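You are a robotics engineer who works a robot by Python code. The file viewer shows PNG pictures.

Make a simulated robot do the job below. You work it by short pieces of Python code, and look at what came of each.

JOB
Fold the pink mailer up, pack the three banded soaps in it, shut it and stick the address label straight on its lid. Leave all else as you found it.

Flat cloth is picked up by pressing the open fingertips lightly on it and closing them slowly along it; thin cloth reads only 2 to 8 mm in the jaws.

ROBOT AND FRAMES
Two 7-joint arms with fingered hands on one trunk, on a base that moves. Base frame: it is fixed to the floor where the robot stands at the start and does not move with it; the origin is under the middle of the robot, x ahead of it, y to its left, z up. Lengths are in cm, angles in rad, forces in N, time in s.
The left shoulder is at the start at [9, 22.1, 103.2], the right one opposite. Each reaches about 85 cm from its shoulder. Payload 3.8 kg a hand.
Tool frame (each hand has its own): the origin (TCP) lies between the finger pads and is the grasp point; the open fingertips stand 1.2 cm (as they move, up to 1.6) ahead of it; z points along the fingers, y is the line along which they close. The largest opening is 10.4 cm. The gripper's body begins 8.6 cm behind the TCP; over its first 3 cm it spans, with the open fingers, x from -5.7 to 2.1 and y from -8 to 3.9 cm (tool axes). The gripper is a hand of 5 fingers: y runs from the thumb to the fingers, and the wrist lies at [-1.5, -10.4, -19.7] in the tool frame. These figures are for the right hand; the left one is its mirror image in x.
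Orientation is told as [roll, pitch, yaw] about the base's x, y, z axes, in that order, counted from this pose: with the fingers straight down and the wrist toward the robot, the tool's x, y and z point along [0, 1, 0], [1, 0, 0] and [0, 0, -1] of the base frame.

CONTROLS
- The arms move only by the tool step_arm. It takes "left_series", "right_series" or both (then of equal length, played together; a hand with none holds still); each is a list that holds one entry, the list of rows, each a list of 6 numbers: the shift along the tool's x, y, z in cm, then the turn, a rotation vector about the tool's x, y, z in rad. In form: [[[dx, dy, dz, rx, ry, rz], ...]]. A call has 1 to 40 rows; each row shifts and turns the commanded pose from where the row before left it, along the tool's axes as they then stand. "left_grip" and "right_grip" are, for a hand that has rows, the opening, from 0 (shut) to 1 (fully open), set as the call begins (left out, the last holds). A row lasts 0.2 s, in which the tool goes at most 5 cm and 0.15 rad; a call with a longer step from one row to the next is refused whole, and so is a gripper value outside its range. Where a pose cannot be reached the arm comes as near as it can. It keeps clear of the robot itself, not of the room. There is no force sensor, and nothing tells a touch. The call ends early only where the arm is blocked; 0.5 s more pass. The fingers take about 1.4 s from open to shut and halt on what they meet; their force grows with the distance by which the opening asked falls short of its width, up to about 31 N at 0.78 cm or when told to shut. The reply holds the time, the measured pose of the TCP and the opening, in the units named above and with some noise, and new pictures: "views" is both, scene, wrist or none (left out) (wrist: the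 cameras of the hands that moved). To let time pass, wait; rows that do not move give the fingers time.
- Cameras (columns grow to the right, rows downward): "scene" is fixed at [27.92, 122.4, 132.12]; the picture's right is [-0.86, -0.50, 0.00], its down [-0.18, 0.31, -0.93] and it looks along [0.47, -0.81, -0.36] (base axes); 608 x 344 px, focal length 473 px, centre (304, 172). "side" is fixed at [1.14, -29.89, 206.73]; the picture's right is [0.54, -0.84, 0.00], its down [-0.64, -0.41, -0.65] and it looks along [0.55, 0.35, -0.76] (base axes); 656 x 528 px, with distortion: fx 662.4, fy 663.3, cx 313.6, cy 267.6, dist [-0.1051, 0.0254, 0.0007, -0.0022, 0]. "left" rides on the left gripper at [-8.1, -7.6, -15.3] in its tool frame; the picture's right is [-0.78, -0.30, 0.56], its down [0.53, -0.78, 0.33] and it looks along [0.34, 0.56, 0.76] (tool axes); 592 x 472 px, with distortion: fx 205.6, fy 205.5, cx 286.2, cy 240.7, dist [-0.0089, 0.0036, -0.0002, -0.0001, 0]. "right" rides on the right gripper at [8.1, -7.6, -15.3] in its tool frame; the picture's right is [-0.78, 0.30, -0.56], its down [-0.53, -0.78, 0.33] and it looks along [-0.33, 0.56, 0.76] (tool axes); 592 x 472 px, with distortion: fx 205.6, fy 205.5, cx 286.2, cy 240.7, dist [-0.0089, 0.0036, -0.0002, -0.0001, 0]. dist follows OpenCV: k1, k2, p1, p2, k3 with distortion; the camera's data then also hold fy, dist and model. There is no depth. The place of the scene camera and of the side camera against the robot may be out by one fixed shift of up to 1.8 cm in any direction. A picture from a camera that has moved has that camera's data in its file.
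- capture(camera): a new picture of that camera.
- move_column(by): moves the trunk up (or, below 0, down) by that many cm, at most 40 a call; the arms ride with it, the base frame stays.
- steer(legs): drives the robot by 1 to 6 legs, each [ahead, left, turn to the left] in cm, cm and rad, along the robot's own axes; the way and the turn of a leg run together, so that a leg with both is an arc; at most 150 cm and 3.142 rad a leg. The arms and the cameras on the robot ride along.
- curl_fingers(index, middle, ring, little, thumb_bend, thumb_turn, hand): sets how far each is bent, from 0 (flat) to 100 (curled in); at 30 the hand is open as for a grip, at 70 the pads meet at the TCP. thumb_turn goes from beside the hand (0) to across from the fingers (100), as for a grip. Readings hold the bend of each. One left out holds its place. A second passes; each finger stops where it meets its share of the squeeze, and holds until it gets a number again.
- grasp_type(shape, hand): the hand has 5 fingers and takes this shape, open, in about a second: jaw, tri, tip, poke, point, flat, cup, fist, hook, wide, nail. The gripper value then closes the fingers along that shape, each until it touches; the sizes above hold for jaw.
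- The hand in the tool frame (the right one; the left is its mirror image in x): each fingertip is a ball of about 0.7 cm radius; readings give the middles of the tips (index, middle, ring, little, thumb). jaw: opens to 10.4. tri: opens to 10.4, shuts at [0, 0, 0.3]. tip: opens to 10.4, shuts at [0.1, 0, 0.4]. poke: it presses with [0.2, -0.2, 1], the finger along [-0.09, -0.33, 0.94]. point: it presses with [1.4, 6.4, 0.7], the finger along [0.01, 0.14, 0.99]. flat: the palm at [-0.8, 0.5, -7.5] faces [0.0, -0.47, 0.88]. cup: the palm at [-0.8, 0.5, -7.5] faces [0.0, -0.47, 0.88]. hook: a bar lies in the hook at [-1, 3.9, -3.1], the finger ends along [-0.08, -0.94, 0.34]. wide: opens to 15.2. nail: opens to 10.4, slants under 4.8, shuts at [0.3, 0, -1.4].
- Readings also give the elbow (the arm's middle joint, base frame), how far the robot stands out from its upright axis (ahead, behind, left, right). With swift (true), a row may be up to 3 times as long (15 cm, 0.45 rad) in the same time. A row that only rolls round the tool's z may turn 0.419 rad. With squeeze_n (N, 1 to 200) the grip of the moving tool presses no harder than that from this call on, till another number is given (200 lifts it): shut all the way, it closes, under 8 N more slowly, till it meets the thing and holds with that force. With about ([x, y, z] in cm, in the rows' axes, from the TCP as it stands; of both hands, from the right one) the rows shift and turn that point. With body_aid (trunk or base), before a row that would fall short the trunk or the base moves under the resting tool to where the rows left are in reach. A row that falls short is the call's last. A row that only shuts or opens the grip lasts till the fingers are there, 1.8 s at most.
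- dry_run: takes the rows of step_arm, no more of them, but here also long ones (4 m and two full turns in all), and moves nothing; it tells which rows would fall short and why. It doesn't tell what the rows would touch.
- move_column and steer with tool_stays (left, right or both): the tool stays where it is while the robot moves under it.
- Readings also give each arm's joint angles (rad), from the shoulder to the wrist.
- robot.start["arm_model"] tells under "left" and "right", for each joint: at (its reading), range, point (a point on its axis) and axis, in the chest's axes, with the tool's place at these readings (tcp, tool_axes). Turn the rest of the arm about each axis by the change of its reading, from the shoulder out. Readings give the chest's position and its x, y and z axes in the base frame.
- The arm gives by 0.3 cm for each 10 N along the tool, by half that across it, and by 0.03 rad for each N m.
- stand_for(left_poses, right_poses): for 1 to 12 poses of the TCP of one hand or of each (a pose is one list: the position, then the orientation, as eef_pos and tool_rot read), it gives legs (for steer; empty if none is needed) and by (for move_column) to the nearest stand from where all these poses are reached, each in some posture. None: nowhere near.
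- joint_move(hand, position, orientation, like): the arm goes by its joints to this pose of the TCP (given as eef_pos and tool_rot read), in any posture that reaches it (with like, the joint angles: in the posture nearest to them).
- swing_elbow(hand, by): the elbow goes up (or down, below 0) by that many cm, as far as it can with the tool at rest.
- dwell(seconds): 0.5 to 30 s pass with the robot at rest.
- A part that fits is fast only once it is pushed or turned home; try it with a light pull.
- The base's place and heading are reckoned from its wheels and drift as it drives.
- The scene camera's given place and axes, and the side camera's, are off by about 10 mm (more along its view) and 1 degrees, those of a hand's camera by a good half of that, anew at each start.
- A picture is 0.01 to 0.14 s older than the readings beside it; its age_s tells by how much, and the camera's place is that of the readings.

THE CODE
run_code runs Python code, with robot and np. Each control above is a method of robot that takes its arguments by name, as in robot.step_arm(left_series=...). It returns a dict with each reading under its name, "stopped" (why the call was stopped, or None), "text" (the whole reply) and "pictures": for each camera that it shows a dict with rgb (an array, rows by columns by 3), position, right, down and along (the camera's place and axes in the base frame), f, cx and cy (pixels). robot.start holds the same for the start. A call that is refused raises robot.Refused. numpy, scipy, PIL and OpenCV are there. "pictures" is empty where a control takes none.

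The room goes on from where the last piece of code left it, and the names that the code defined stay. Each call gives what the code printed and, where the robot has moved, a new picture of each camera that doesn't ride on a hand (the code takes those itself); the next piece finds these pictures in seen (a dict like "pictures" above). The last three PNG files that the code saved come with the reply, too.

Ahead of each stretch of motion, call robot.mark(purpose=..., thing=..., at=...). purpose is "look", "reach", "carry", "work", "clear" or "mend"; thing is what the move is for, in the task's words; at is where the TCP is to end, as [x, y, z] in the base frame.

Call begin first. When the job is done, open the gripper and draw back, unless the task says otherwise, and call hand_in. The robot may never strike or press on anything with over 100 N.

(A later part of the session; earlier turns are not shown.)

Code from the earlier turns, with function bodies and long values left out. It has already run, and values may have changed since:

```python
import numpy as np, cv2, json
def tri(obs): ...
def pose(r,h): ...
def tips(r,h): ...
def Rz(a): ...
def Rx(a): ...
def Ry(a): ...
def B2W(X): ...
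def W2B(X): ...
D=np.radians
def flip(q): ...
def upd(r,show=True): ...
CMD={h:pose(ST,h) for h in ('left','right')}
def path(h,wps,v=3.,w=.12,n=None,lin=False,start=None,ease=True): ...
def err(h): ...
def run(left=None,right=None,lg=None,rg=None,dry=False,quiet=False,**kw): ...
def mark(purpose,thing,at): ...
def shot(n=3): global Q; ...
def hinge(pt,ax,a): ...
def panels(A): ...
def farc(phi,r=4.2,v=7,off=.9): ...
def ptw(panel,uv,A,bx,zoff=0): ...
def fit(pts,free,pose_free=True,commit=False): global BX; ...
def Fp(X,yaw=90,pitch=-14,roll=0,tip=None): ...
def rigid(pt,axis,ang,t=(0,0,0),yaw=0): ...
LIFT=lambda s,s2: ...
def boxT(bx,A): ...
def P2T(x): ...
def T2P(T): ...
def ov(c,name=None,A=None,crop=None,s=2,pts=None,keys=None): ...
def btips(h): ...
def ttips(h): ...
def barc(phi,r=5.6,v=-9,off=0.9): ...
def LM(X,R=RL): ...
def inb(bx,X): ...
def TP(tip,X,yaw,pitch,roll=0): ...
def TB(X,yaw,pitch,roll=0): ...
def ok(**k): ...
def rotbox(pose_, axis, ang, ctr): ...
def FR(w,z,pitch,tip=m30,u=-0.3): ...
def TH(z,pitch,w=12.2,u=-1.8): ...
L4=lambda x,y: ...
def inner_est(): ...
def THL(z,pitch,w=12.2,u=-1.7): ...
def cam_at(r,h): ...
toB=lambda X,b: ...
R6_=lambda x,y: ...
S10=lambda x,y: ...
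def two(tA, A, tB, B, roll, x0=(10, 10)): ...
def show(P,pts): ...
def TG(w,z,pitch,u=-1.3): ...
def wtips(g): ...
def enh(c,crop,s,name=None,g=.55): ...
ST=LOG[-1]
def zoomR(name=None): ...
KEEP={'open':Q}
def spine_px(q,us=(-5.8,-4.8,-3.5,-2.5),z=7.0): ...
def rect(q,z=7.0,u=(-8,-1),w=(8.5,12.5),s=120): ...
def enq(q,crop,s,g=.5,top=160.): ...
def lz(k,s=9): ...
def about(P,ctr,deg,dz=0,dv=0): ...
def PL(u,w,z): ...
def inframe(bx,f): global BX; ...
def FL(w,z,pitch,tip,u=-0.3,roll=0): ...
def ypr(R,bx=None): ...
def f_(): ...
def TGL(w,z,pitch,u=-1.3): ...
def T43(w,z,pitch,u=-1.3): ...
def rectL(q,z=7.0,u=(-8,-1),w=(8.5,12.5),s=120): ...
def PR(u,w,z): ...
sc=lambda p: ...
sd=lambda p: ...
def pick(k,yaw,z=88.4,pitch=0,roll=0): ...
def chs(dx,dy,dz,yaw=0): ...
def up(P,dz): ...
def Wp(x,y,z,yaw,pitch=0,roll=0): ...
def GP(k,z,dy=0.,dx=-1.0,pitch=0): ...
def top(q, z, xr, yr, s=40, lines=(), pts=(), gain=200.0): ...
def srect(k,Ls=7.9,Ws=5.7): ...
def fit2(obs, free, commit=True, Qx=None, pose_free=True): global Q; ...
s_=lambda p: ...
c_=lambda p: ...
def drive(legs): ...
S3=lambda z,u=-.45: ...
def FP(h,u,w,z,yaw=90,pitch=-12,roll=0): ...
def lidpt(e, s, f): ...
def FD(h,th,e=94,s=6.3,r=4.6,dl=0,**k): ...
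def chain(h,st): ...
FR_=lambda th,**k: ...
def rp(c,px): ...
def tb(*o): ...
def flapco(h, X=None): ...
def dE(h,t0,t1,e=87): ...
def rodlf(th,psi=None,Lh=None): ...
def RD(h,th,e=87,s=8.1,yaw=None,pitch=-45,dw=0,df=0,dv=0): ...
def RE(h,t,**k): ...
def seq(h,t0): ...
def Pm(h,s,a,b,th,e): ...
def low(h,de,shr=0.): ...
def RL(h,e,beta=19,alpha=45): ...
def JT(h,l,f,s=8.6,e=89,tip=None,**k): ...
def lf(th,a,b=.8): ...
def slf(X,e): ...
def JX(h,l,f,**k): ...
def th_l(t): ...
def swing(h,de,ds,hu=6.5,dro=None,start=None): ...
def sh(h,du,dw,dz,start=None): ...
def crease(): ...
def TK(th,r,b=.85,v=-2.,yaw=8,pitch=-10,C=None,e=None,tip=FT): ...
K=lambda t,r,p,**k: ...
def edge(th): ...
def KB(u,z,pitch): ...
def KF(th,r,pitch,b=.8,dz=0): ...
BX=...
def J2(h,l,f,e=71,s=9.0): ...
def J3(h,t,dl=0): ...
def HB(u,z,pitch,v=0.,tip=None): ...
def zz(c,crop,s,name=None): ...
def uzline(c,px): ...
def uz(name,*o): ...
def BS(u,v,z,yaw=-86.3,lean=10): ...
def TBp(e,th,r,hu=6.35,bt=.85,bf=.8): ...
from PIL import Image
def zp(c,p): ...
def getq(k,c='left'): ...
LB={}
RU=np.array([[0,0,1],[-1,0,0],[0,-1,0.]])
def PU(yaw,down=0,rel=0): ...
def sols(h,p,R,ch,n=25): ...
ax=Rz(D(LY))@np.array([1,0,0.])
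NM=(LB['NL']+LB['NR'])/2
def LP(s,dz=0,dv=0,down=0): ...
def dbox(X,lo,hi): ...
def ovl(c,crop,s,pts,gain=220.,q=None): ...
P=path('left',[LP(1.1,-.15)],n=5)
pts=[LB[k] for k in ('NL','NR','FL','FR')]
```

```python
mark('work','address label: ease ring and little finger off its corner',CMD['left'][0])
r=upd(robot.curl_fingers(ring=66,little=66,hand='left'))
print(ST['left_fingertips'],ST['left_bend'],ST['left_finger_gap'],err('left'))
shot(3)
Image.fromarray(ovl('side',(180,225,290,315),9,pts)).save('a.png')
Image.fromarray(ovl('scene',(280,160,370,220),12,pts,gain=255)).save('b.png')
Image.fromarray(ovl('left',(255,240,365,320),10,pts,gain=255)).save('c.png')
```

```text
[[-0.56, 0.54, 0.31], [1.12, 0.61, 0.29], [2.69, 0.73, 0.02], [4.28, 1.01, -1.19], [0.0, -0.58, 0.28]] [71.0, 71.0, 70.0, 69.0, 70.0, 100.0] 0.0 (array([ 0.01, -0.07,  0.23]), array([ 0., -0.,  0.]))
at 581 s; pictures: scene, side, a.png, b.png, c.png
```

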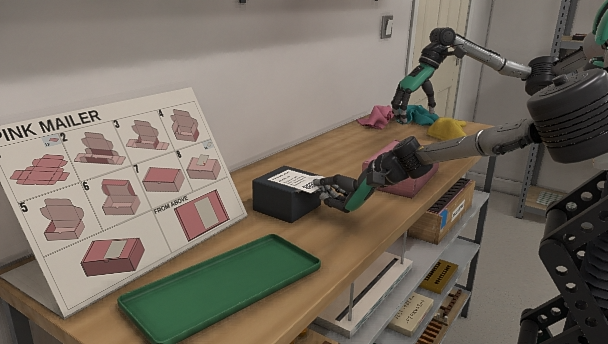

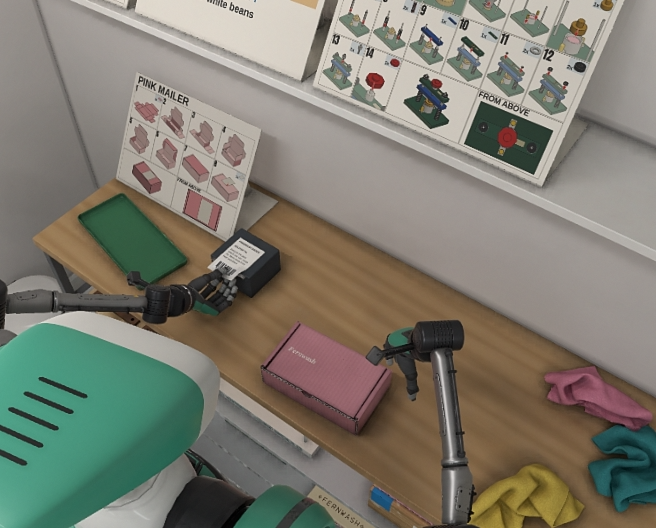

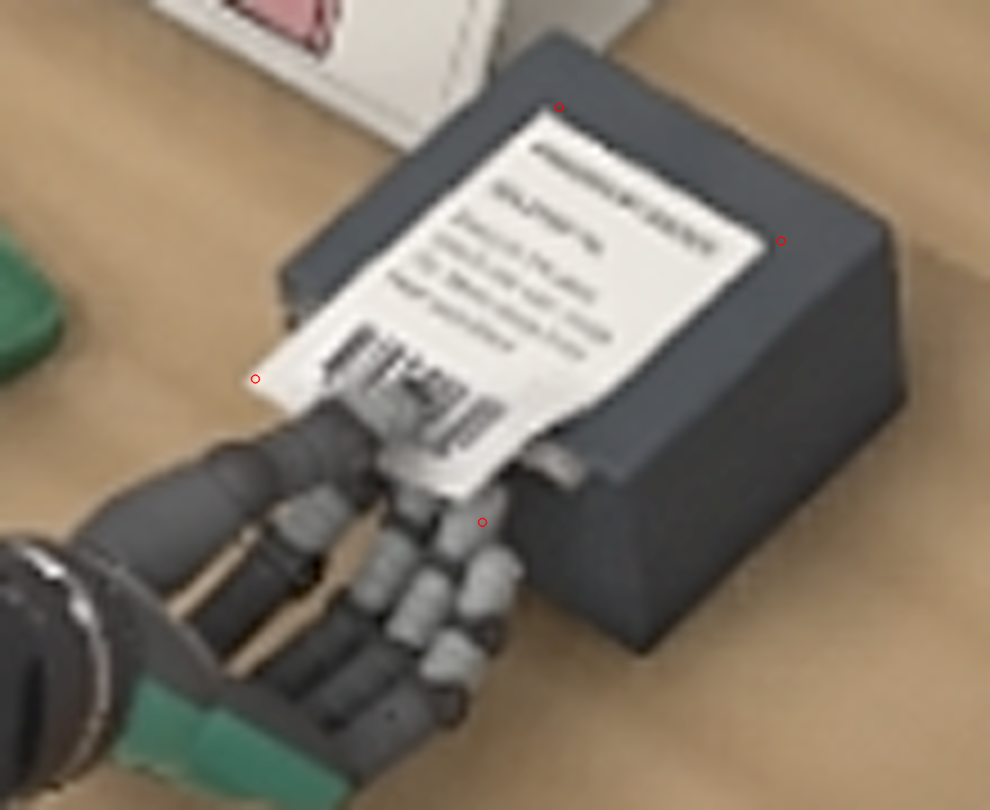

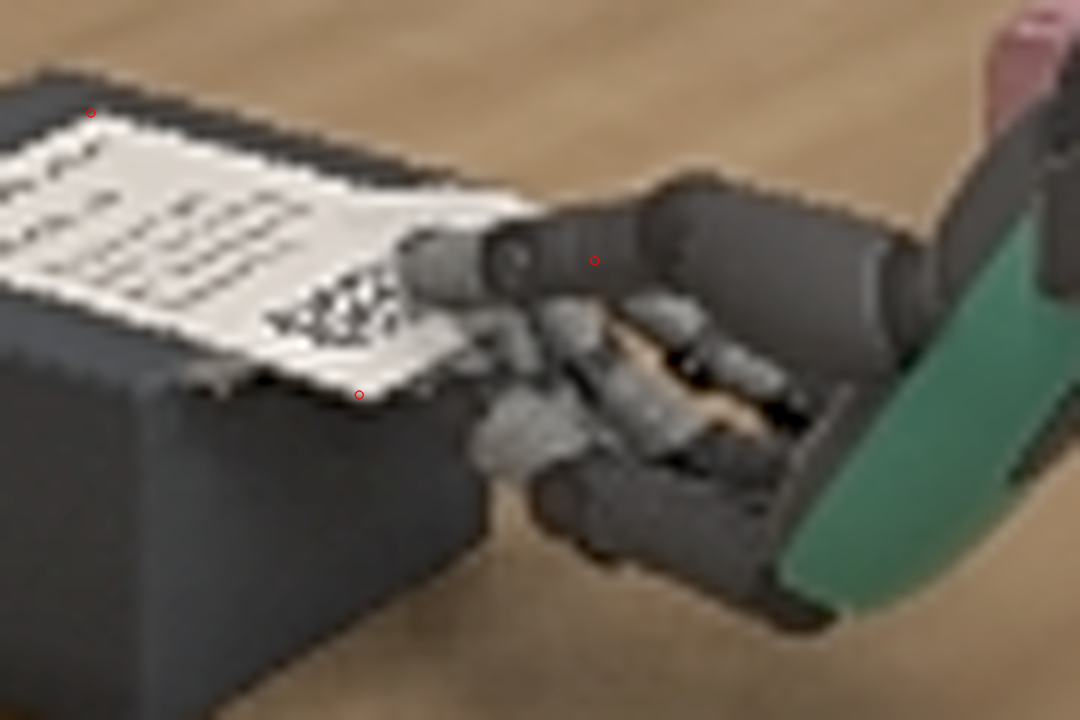

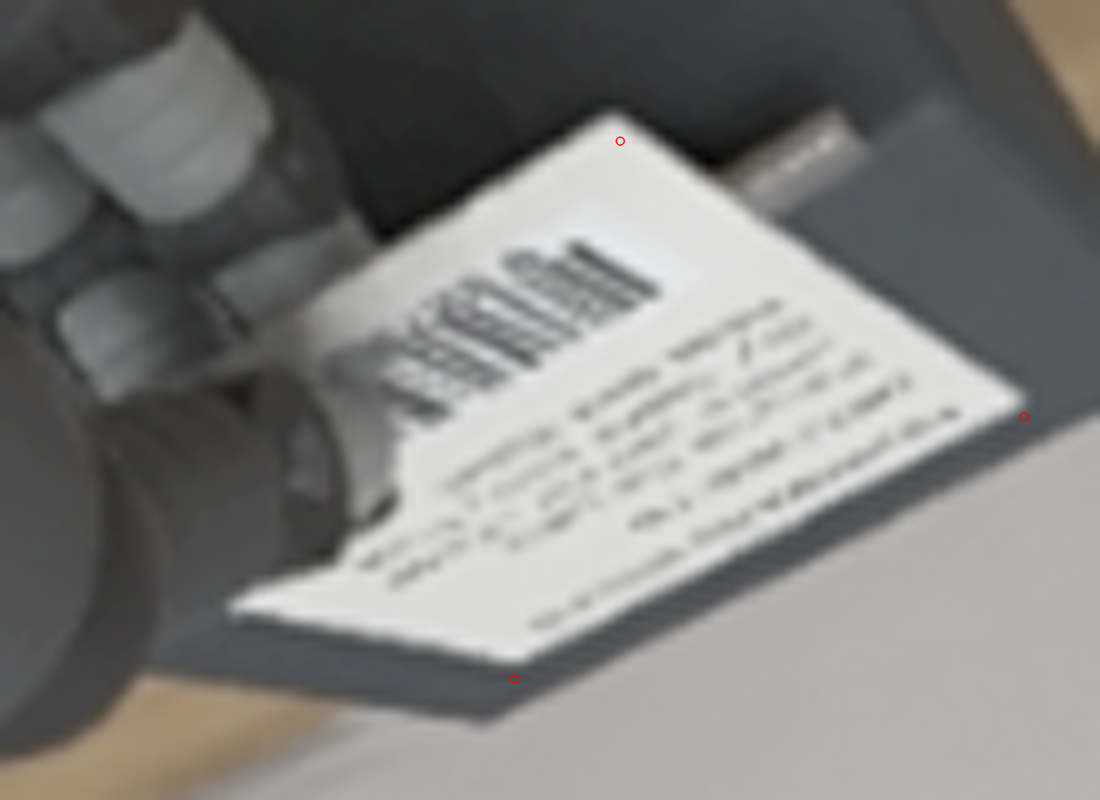

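```python
P=path('left',[LP(1.3,1.4,0,8),LP(1.6,3.4,0,16)],v=.7,w=.06)
if ok(left=P):
    mark('work','address label: peel it off the dispenser',P[-1][0])
    run(left=P)
    print(ST['left_fingertips'])
    shot(3)
    pts=[LB[k] for k in ('NL','NR','FL','FR','dFL','dFR')]
    Image.fromarray(ovl('side',(180,215,290,305),9,pts)).save('a.png')
    Image.fromarray(ovl('scene',(245,140,375,230),8,pts,gain=255)).save('b.png')
    Image.fromarray(ovl('left',(240,215,400,335),7,pts,gain=255)).save('c.png')
```

```text
every row is in reach
left fingertips at the last pose, as now bent (base frame): [[70.0, 40.3, 96.3], [69.8, 38.6, 96.2], [69.3, 37.1, 96.2], [68.0, 35.6, 96.2], [70.2, 39.7, 97.3]]
left t 583.2 box [ 8.42 32.49 10.83] err [-0.09 -0.17  0.04] [0.42 0.05 0.13] gap 0.0 bend [70.0, 70.0, 66.0, 66.0, 71.0, 100.0]
["left joints allow a turn about the tool's z of: [2.443, -1.047]"]
[[-0.55, 0.61, 0.39], [1.05, 0.72, 0.37], [2.73, 1.21, 0.02], [4.14, 1.37, -1.17], [0.0, -0.4, 0.17]]
at 583 s; pictures: scene, side, a.png, b.png, c.png
```

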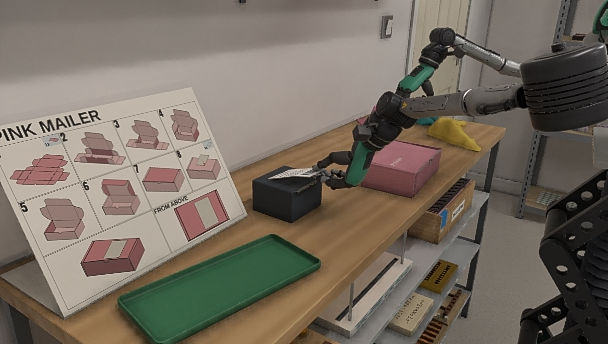

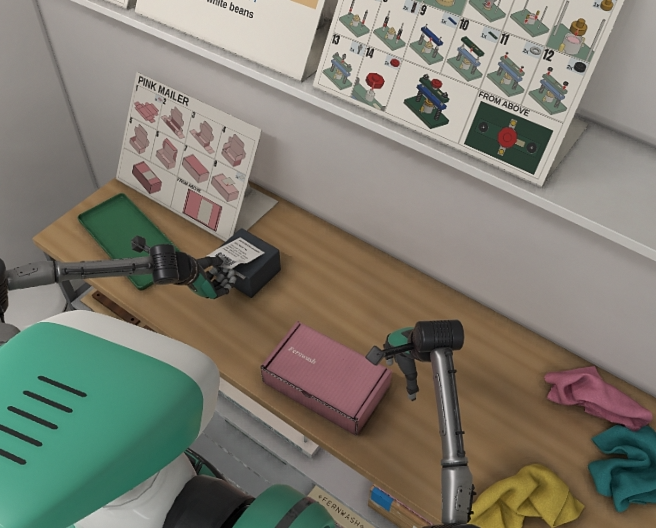

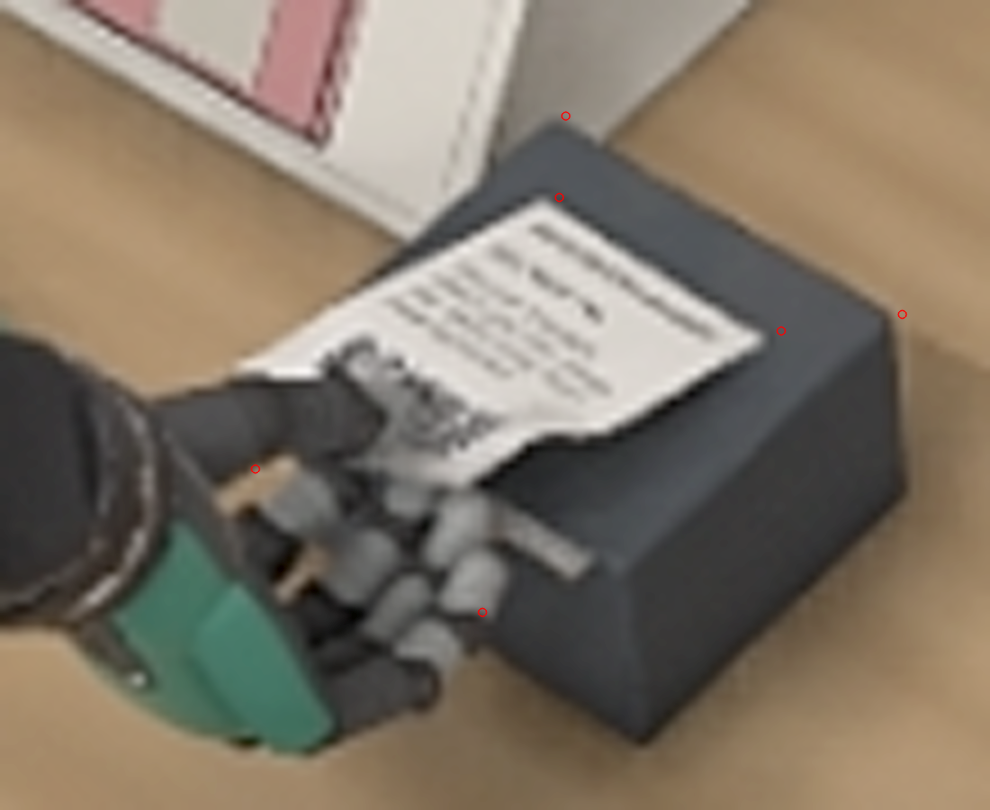

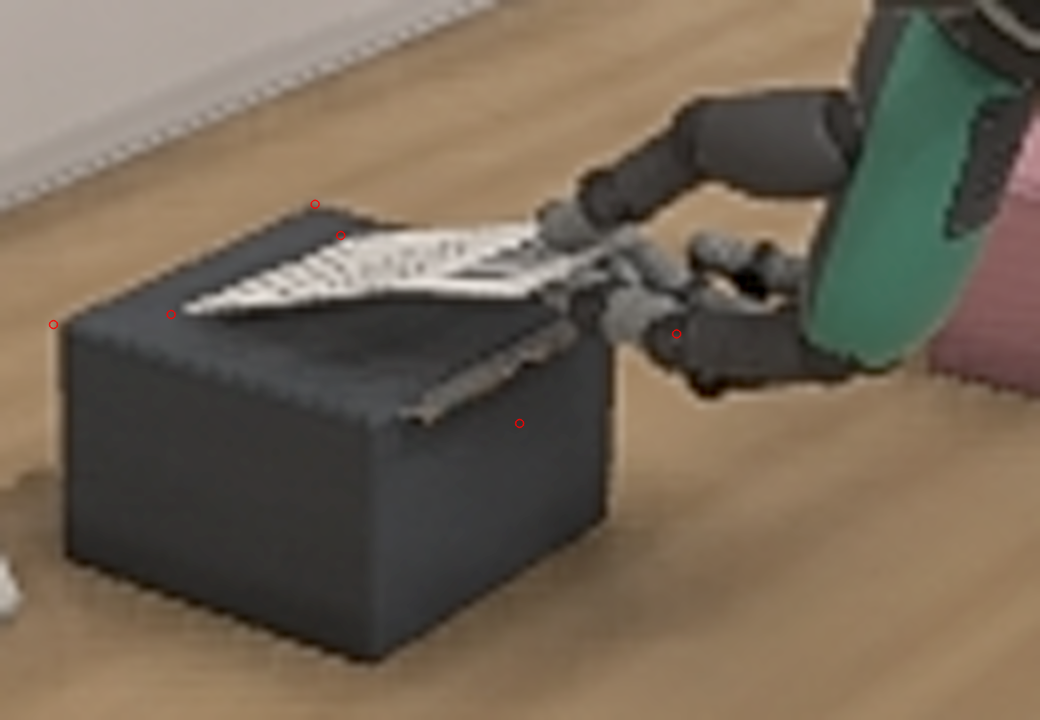

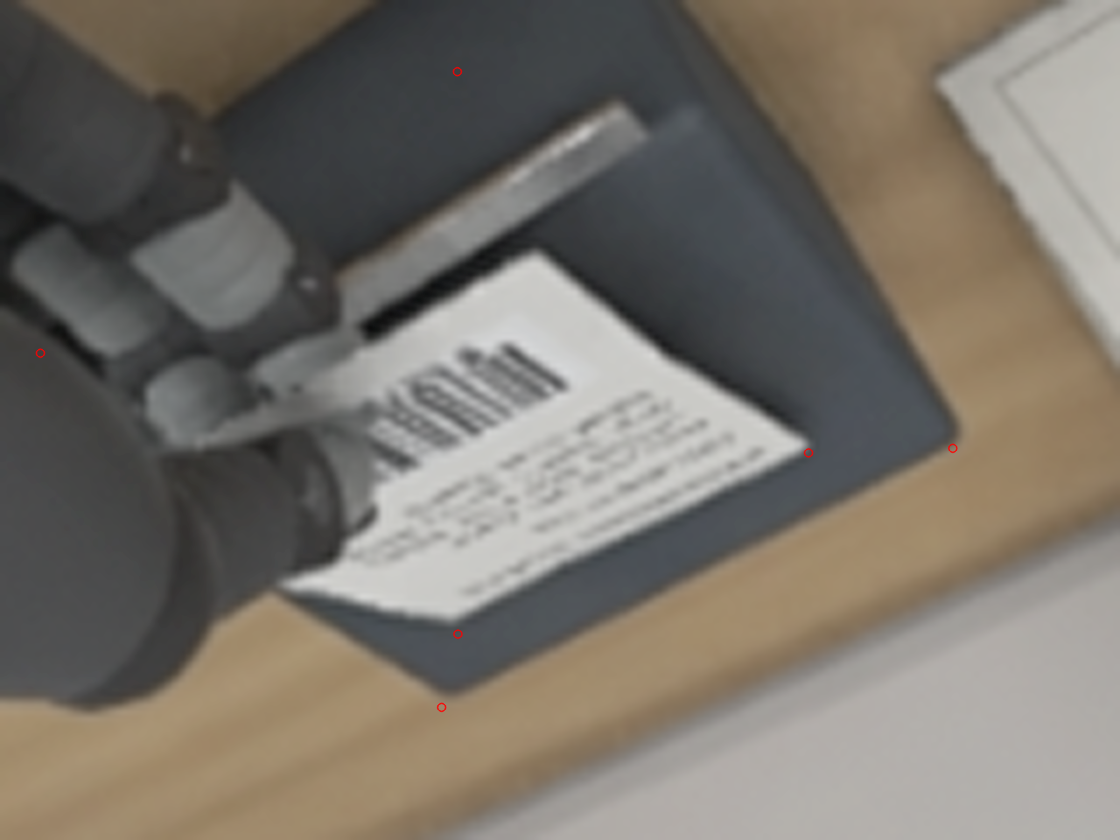

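```python
P=path('left',[LP(1.6,5.5,0,17),LP(0,8.5,-1,14),(np.array([64.5,34.5,102.5]),PU(-4,13))],v=1.3,w=.06)
print(len(P))
if ok(left=P):
    mark('carry','address label',P[-1][0])
    run(left=P)
    print(ST['left_fingertips'])
    shot(3); KEEP['held1']=Q
    Image.fromarray(ovl('side',(170,200,310,320),7,pts)).save('a.png')
    Image.fromarray(ovl('scene',(245,120,395,230),7,pts,gain=255)).save('b.png')
    Image.fromarray(ovl('left',(240,215,400,335),7,pts,gain=255)).save('c.png')
```

```text
10
every row is in reach
left fingertips at the last pose, as now bent (base frame): [[64.7, 34.9, 101.9], [64.4, 33.2, 101.8], [63.9, 31.7, 101.4], [62.6, 30.2, 101.5], [64.6, 34.3, 102.9]]
left t 585.6 box [ 3.06 27.08 16.64] err [-0.08 -0.15  0.1 ] [ 0.26 -0.03 -0.02] gap 0.0 bend [70.0, 70.0, 66.0, 66.0, 71.0, 100.0]
["left joints allow a turn about the tool's z of: [2.269, -0.873]"]
[[-0.55, 0.61, 0.39], [1.05, 0.72, 0.37], [2.73, 1.21, 0.02], [4.14, 1.37, -1.17], [0.0, -0.4, 0.17]]
at 586 s; pictures: scene, side, a.png, b.png, c.png
```

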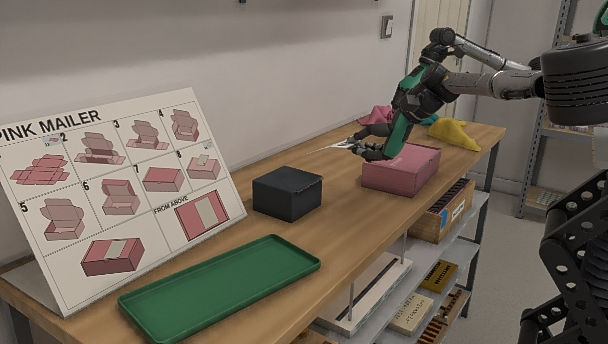

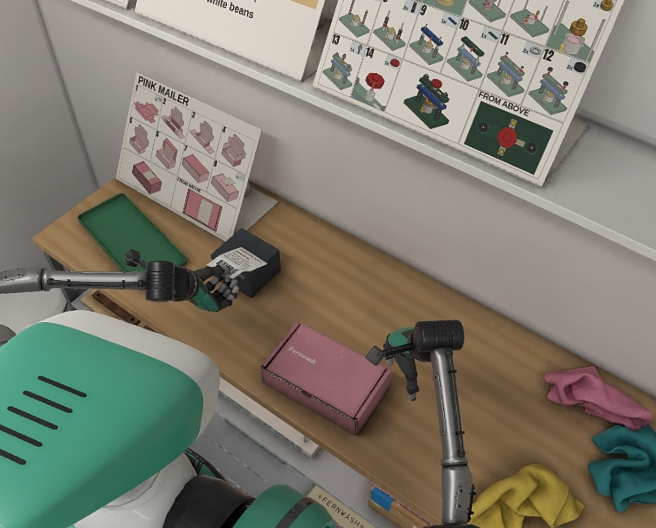

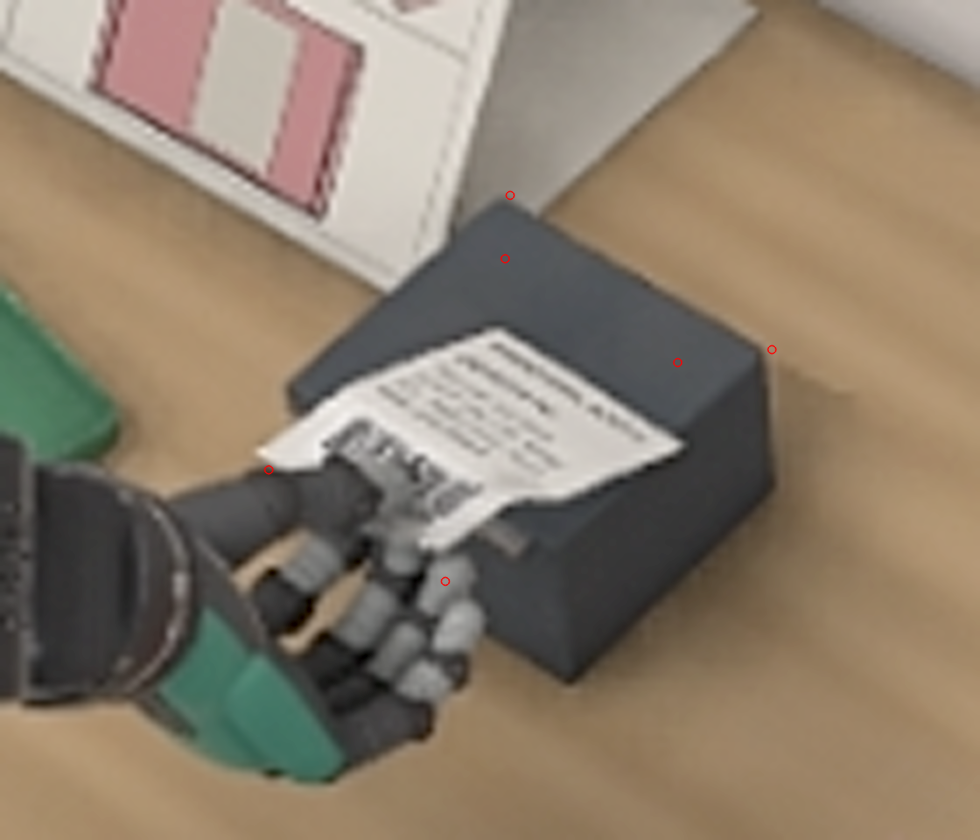

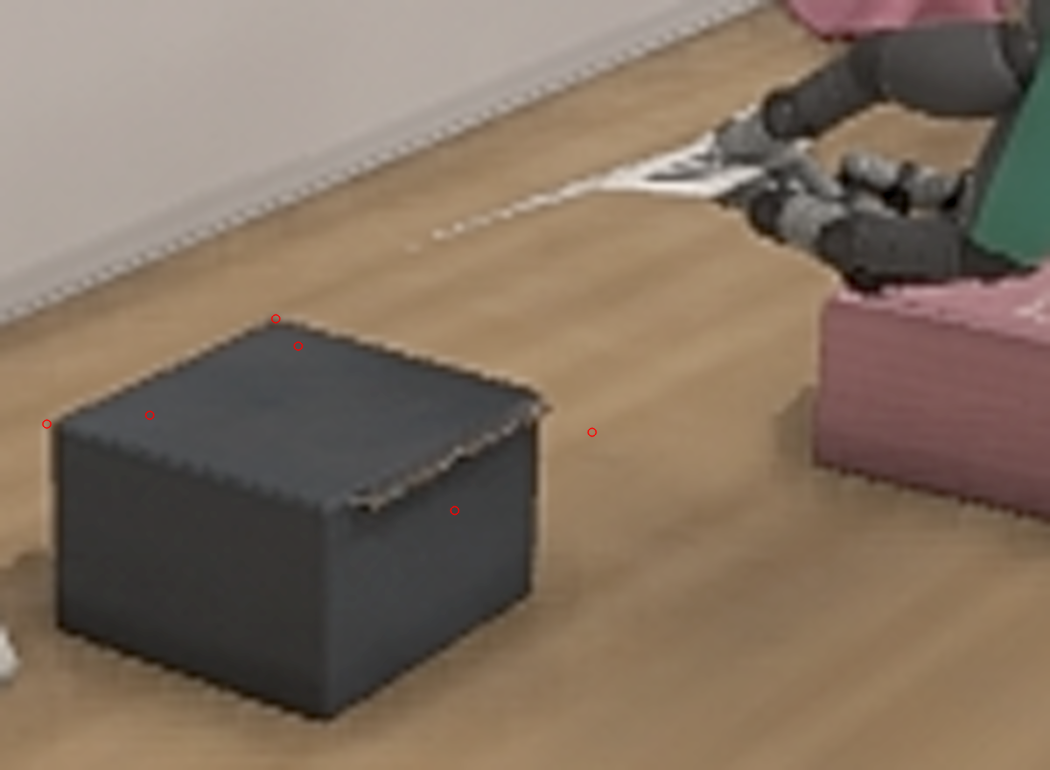

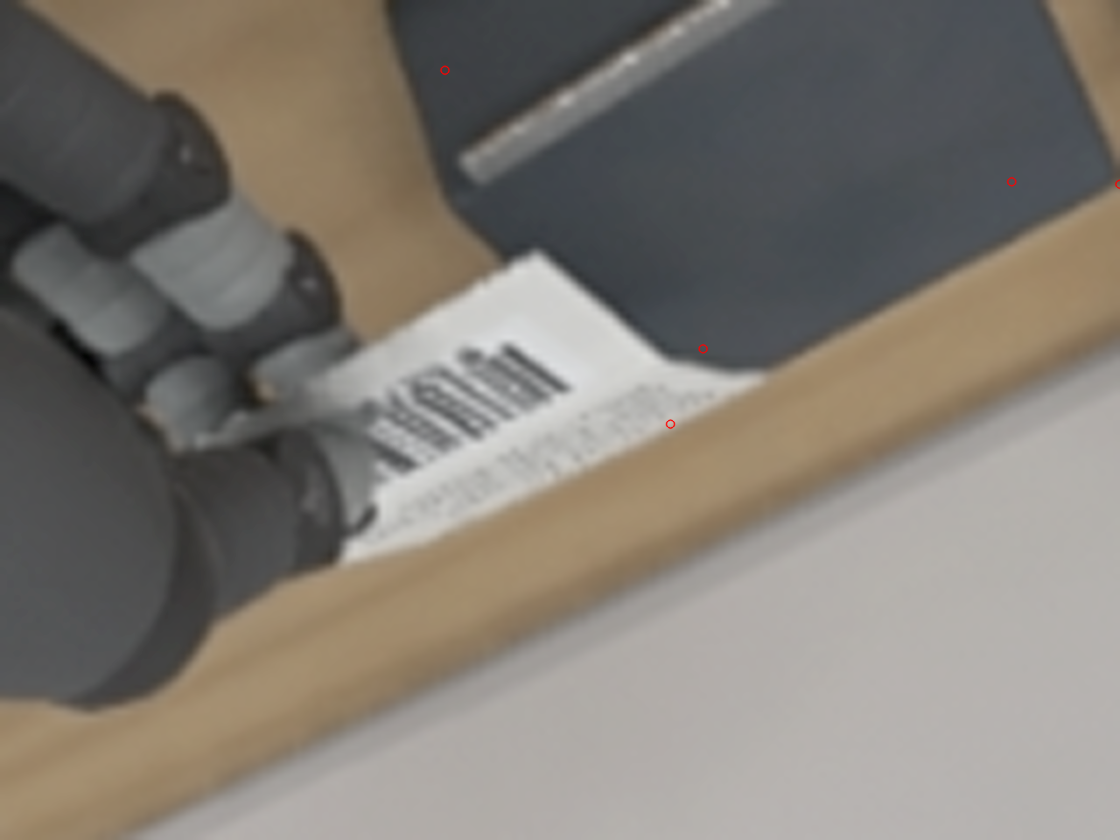

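```python
ZO={'side':((170,200),7),'scene':((245,120),7),'left':((240,215),7)}
def t3(*o):
    X,res=tri([(Q[c],np.array(p)/ZO[c][1]+ZO[c][0]) for c,p in o]); p,R=pose(ST,'left'); print(X,'tool',R.T@(X-p),res); return X
FLw=t3(('side',(497,326)),('left',(766,377)),('scene',(408,248)))
FRw=t3(('side',(684,445)),('left',(440,541)))
NLw=t3(('side',(257,454)),('left',(540,250)),('scene',(712,198)))
NRw=t3(('side',(432,549)),('left',(185,445)))
print(np.linalg.norm(FLw-FRw),np.linalg.norm(FLw-NLw),np.linalg.norm(FRw-NRw),np.linalg.norm(NLw-NRw))
d=FLw-FRw; print('far edge yaw',np.degrees(np.arctan2(-d[0],d[1])),'roll',np.degrees(np.arctan2(d[2],d[1])))
# profile of the index finger: DIP and PIP screws
DIP=t3(('left',(308,283)),('scene',(765,213)))
PIP=t3(('left',(186,155)),('scene',(842,245)))
```

```text
[74.2  37.7  98.79] tool [-4.01  1.59 10.14] [0.14, 0.15, 0.05]
[73.8  30.29 98.27] tool [ 3.41  2.04 10.36] [0.07, 0.07]
[ 63.71  38.51 102.62] tool [-4.1   0.22 -0.97] [0.05, 0.02, 0.05]
[ 64.17  32.45 101.57] tool [1.92 1.02 0.11] [0.06, 0.06]
7.439658213237014 11.194150594282194 10.404339471355682 6.1695669339893024
far edge yaw -3.0941853113385713 roll 3.9819934526731497
[ 63.18  35.62 101.38] tool [-1.18  1.49 -1.01] [0.02, 0.02]
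[ 60.59  35.99 101.04] tool [-1.36  2.41 -3.48] [0.06, 0.06]
at 586 s; pictures: none, as the robot has not moved
```

```python
FE=np.array([-.3,1.8,10.25])
def LPl(u,v,z,yaw=0.,down=13.,roll=-3.):
    R=Rz(BX['th']+D(yaw))@Rx(D(roll))@Ry(D(down))@RU
    return (B2W([u,v,z])-R@FE,R)
WL=[LPl(8.3,10,10.8,-2,13,-1.5),LPl(5.9,-.8,9,-.5),LPl(5.5,-2,7.9,-.5)]
P=path('left',WL,v=2.6,w=.06); print(len(P),P[-1][0])
for p,R in P:
    Xb=np.array([W2B(x) for x in p+np.array([[x,y,z] for x in (-1.5,1.5,5) for y,z in ((2,.5),(3,-1.4),(4,-3.6),(4.3,-7))])@R.T]); print(round(dbox(Xb,[-7.2,-11.4,0],[6.8,11.4,7]),1),end=' ')
if ok(left=P):
    mark('carry','address label',P[-1][0])
    run(left=P)
    shot(4); KEEP['hover']=Q
    ln=[[B2W([u,v,6.65]) for u,v in ((-6.65,-10.15),(-6.65,10.15),(6.35,10.15),(6.35,-10.15))]]
    cs=[B2W([5.55,v,6.7]) for v in (1.8,-5.8)]+[B2W([-5.85,v,6.7]) for v in (1.8,-5.8)]
    Image.fromarray(ovl('side',(250,300,410,440),6,cs)).save('a.png')
    Image.fromarray(ovl('scene',(345,100,485,205),8,cs,gain=255)).save('b.png')
    Image.fromarray(ovl('right',(110,40,310,270),5,cs,gain=255)).save('c.png')
```

```text
13 [57.05  5.32 97.93]
11.8 9.6 7.8 6.3 5.6 5.3 4.9 4.6 4.3 3.9 3.5 2.9 2.2 every row is in reach
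left fingertips at the last pose, as now bent (base frame): [[57.2, 5.7, 97.2], [57.1, 4.0, 97.2], [56.6, 2.4, 96.9], [55.4, 0.9, 97.0], [57.2, 5.2, 98.2]]
left t 588.6 box [-4.28 -2.28 11.86] err [-0.2  -0.28 -0.11] [ 0.47 -0.26  0.08] gap 0.0 bend [70.0, 70.0, 66.0, 66.0, 71.0, 100.0]
["left joints allow a turn about the tool's z of: [1.571, -1.92]"]
at 589 s; pictures: scene, side, a.png, b.png, c.png
```

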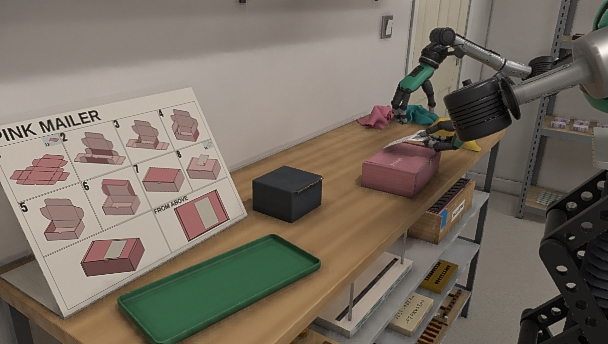

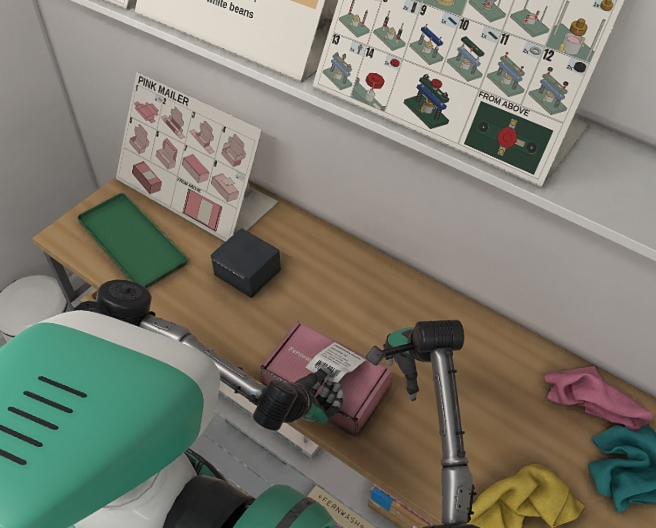

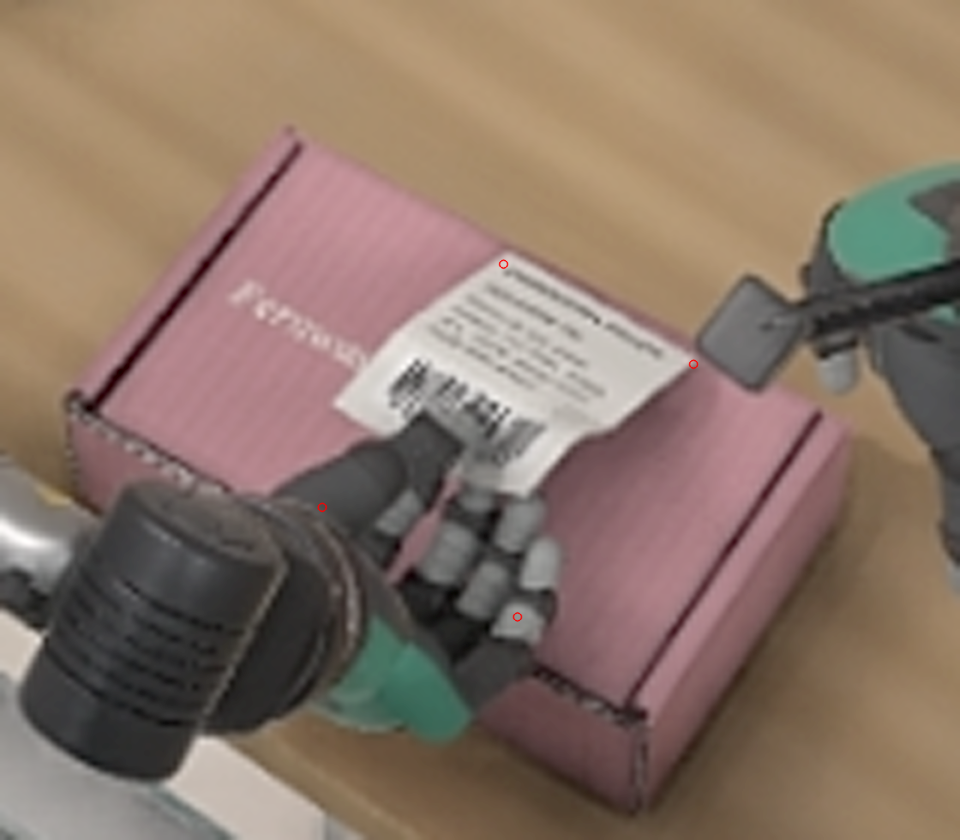

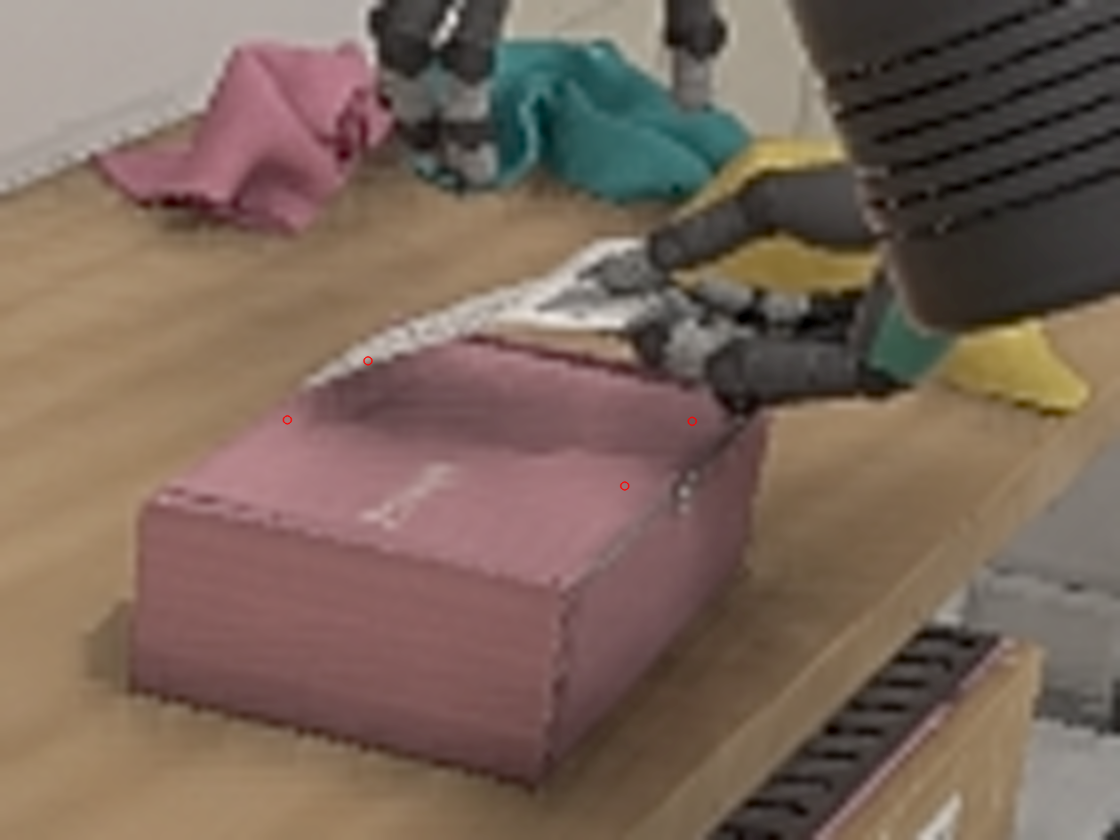

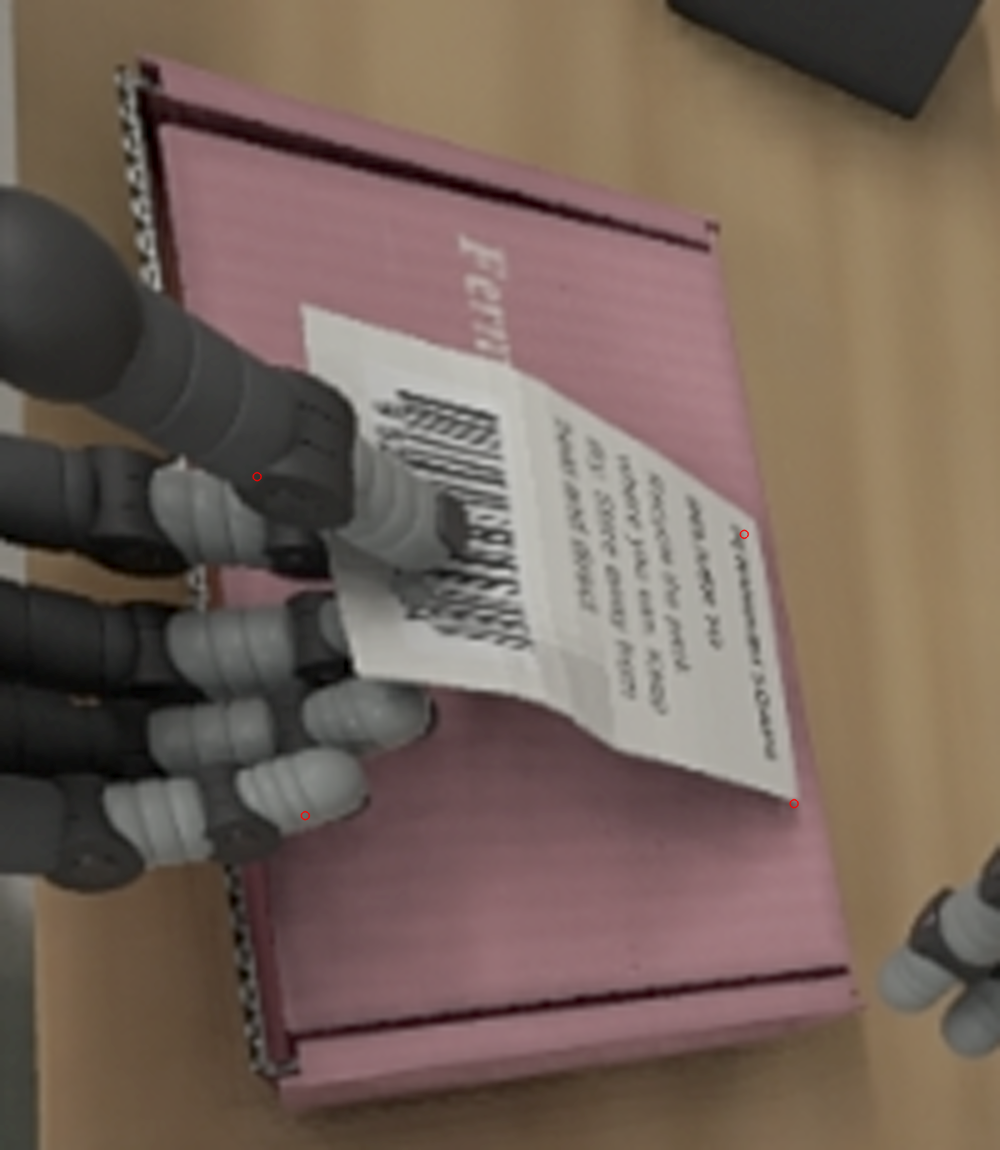

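```python
ZO={'side':((250,300),6),'scene':((345,100),8),'right':((110,40),5),'left':((240,215),7)}
def t3b(nm,*o):
    X,res=tri([(Q[c],np.array(p)/ZO[c][1]+ZO[c][0]) for c,p in o]); print(nm,W2B(X),res); return W2B(X)
a=t3b('FL',('right',(755,520)),('side',(510,250)),('scene',(303,384)))
b=t3b('FR',('right',(798,800)),('side',(697,350)),('scene',(385,332)))
c=t3b('NL',('right',(301,304)),('side',(335,404)),('scene',(622,331)))
d=t3b('NR',('right',(355,675)),('side',(527,496)))
t3b('lidBL',('right',(712,250)),('side',(302,146)),('scene',(165,486)))
t3b('lidBR',('right',(848,967)),('side',(819,411)))
t3b('lidFL',('right',(160,125)),('side',(97,407)))
t3b('lidFR',('right',(295,1030)),('side',(630,703)))
print(np.linalg.norm(a-b),np.linalg.norm(a-c),np.linalg.norm(b-d),np.linalg.norm(c-d))
ln=[[B2W([u,v,6.65]) for u,v in ((-6.65,-10.15),(-6.65,10.15),(6.35,10.15),(6.35,-10.15))],[B2W([u,v,6.65]) for u,v in ((-5.85,1.8),(5.55,1.8),(5.55,-5.8),(-5.85,-5.8))]]
Image.fromarray(np.vstack([top(Q['right'],85.96+7.4,(52,70),(-6,21),36,ln,gain=210),top(Q['side'],85.96+7.4,(52,70),(-6,21),36,ln,gain=230)])).save('a.png')
Image.fromarray(ovl('left',(240,215,400,335),7,cs,gain=255)).save('b.png')
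```

```text
FL [5.32 1.43 7.94] [0.02, 0.11, 0.1]
FR [ 5.21 -6.03  7.81] [0.1, 0.22, 0.13]
NL [-5.02  1.81 11.81] [0.07, 0.14, 0.19]
NR [-5.12 -5.62 13.12] [0.02, 0.02]
lidBL [ 6.14 10.42  6.73] [0.06, 0.17, 0.13]
lidBR [  6.42 -10.26   6.36] [0.02, 0.02]
lidFL [-6.65 10.37  6.33] [0.13, 0.13]
lidFR [ -6.55 -10.38   6.64] [0.11, 0.11]
7.466349824534558 11.047535940385862 11.622045470703542 7.542224901161226
at 589 s; pictures: a.png, b.png
```

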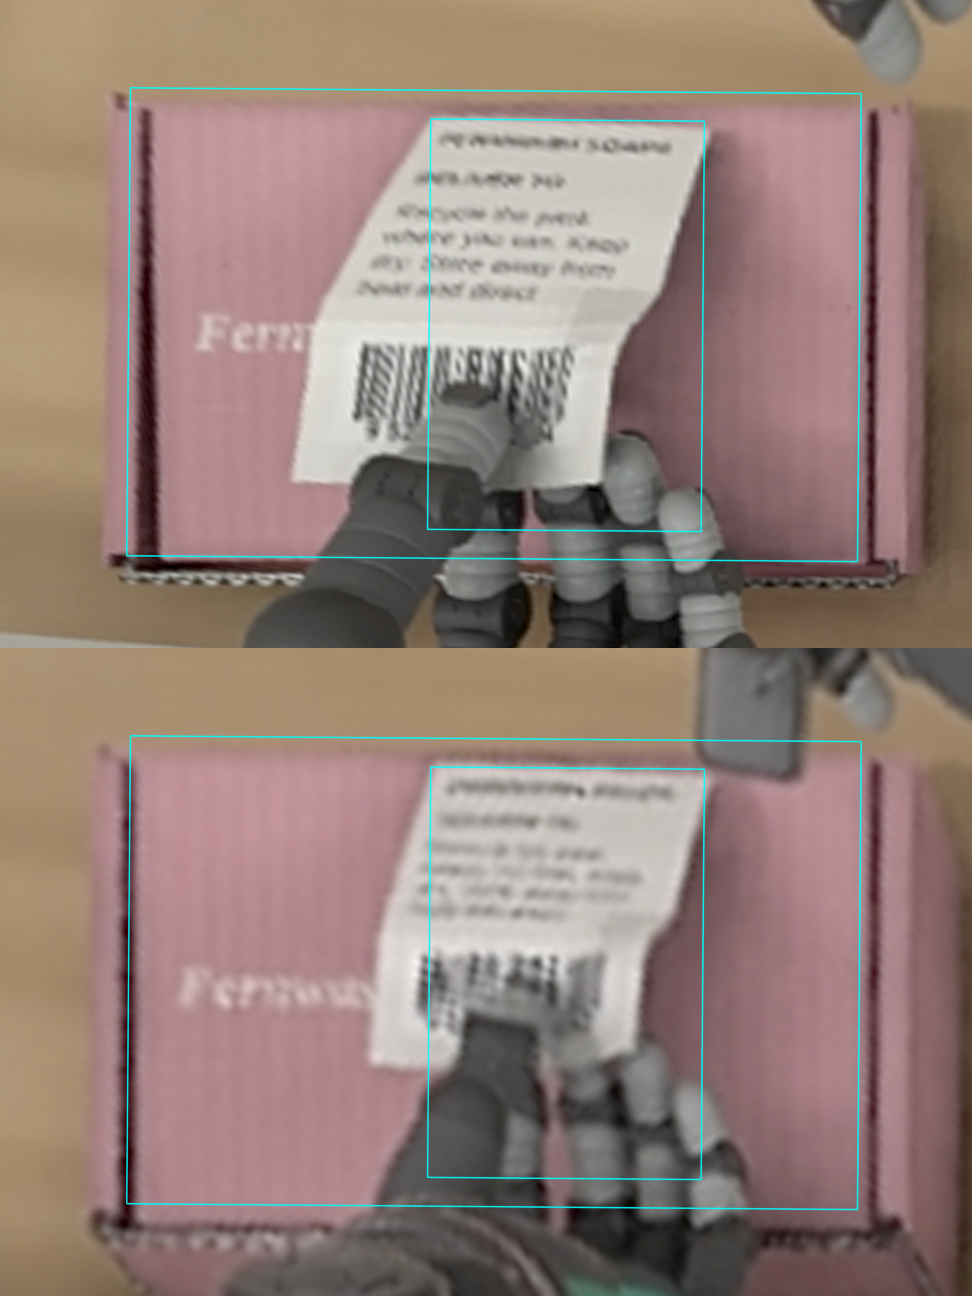

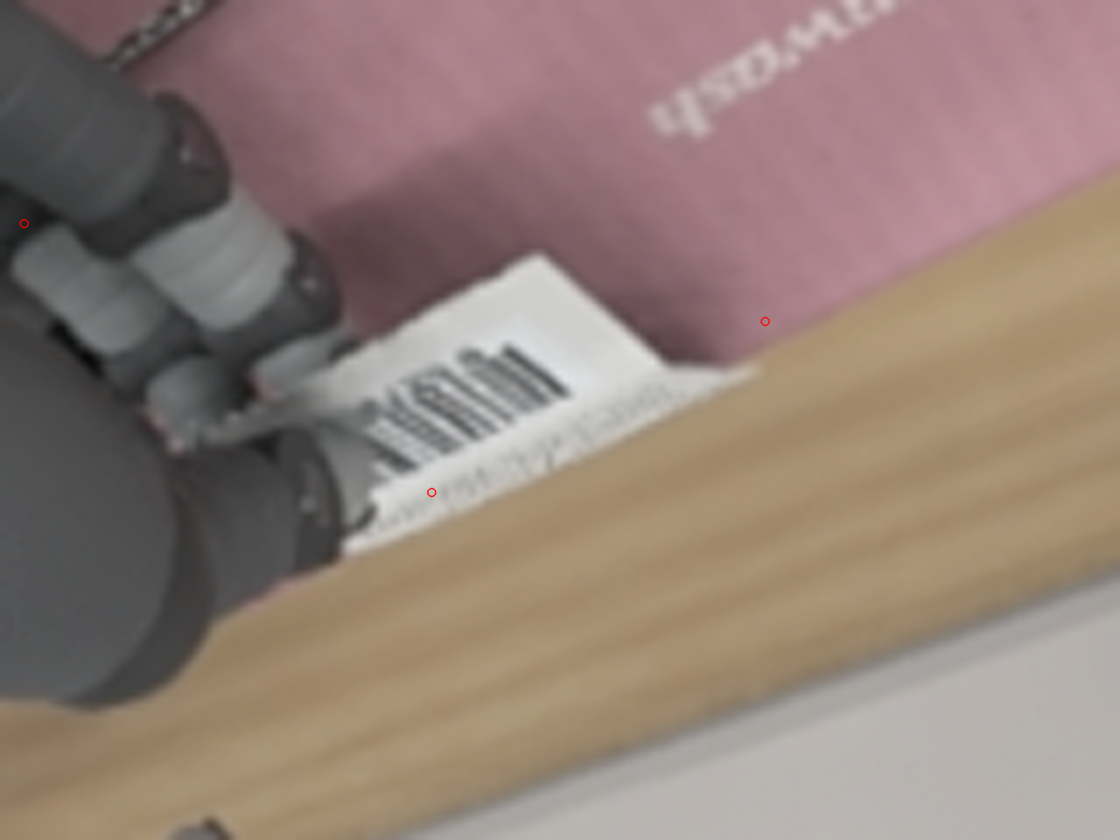

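```python
P=path('left',[LPl(5.72,-1.72,7.45,.7,13,-3.5),LPl(5.75,-1.72,6.65,.7,13,-3.5),LPl(5.6,-1.72,6.25,.7,13,-3.5)],v=.4,w=.03); print(len(P))
def views():
    shot(4)
    Image.fromarray(ovl('side',(250,300,410,440),6,cs)).save('a.png')
    Image.fromarray(ovl('scene',(345,100,485,205),8,cs,gain=255)).save('b.png')
    Image.fromarray(ovl('right',(110,40,310,270),5,cs,gain=255)).save('c.png')
if ok(left=P):
    mark('carry','address label: far edge onto the lid',P[-1][0])
    run(left=P); views()
```

```text
6
every row is in reach
left fingertips at the last pose, as now bent (base frame): [[57.3, 5.8, 95.5], [57.2, 4.1, 95.5], [56.8, 2.5, 95.2], [55.6, 1.0, 95.4], [57.3, 5.3, 96.6]]
left t 590.1 box [-3.97 -2.02 10.37] err [ 0.01 -0.13  0.05] [ 0.13 -0.32  0.13] gap 0.0 bend [70.0, 70.0, 66.0, 66.0, 71.0, 100.0]
["left joints allow a turn about the tool's z of: [1.571, -1.745]"]
at 590 s; pictures: scene, side, a.png, b.png, c.png
```

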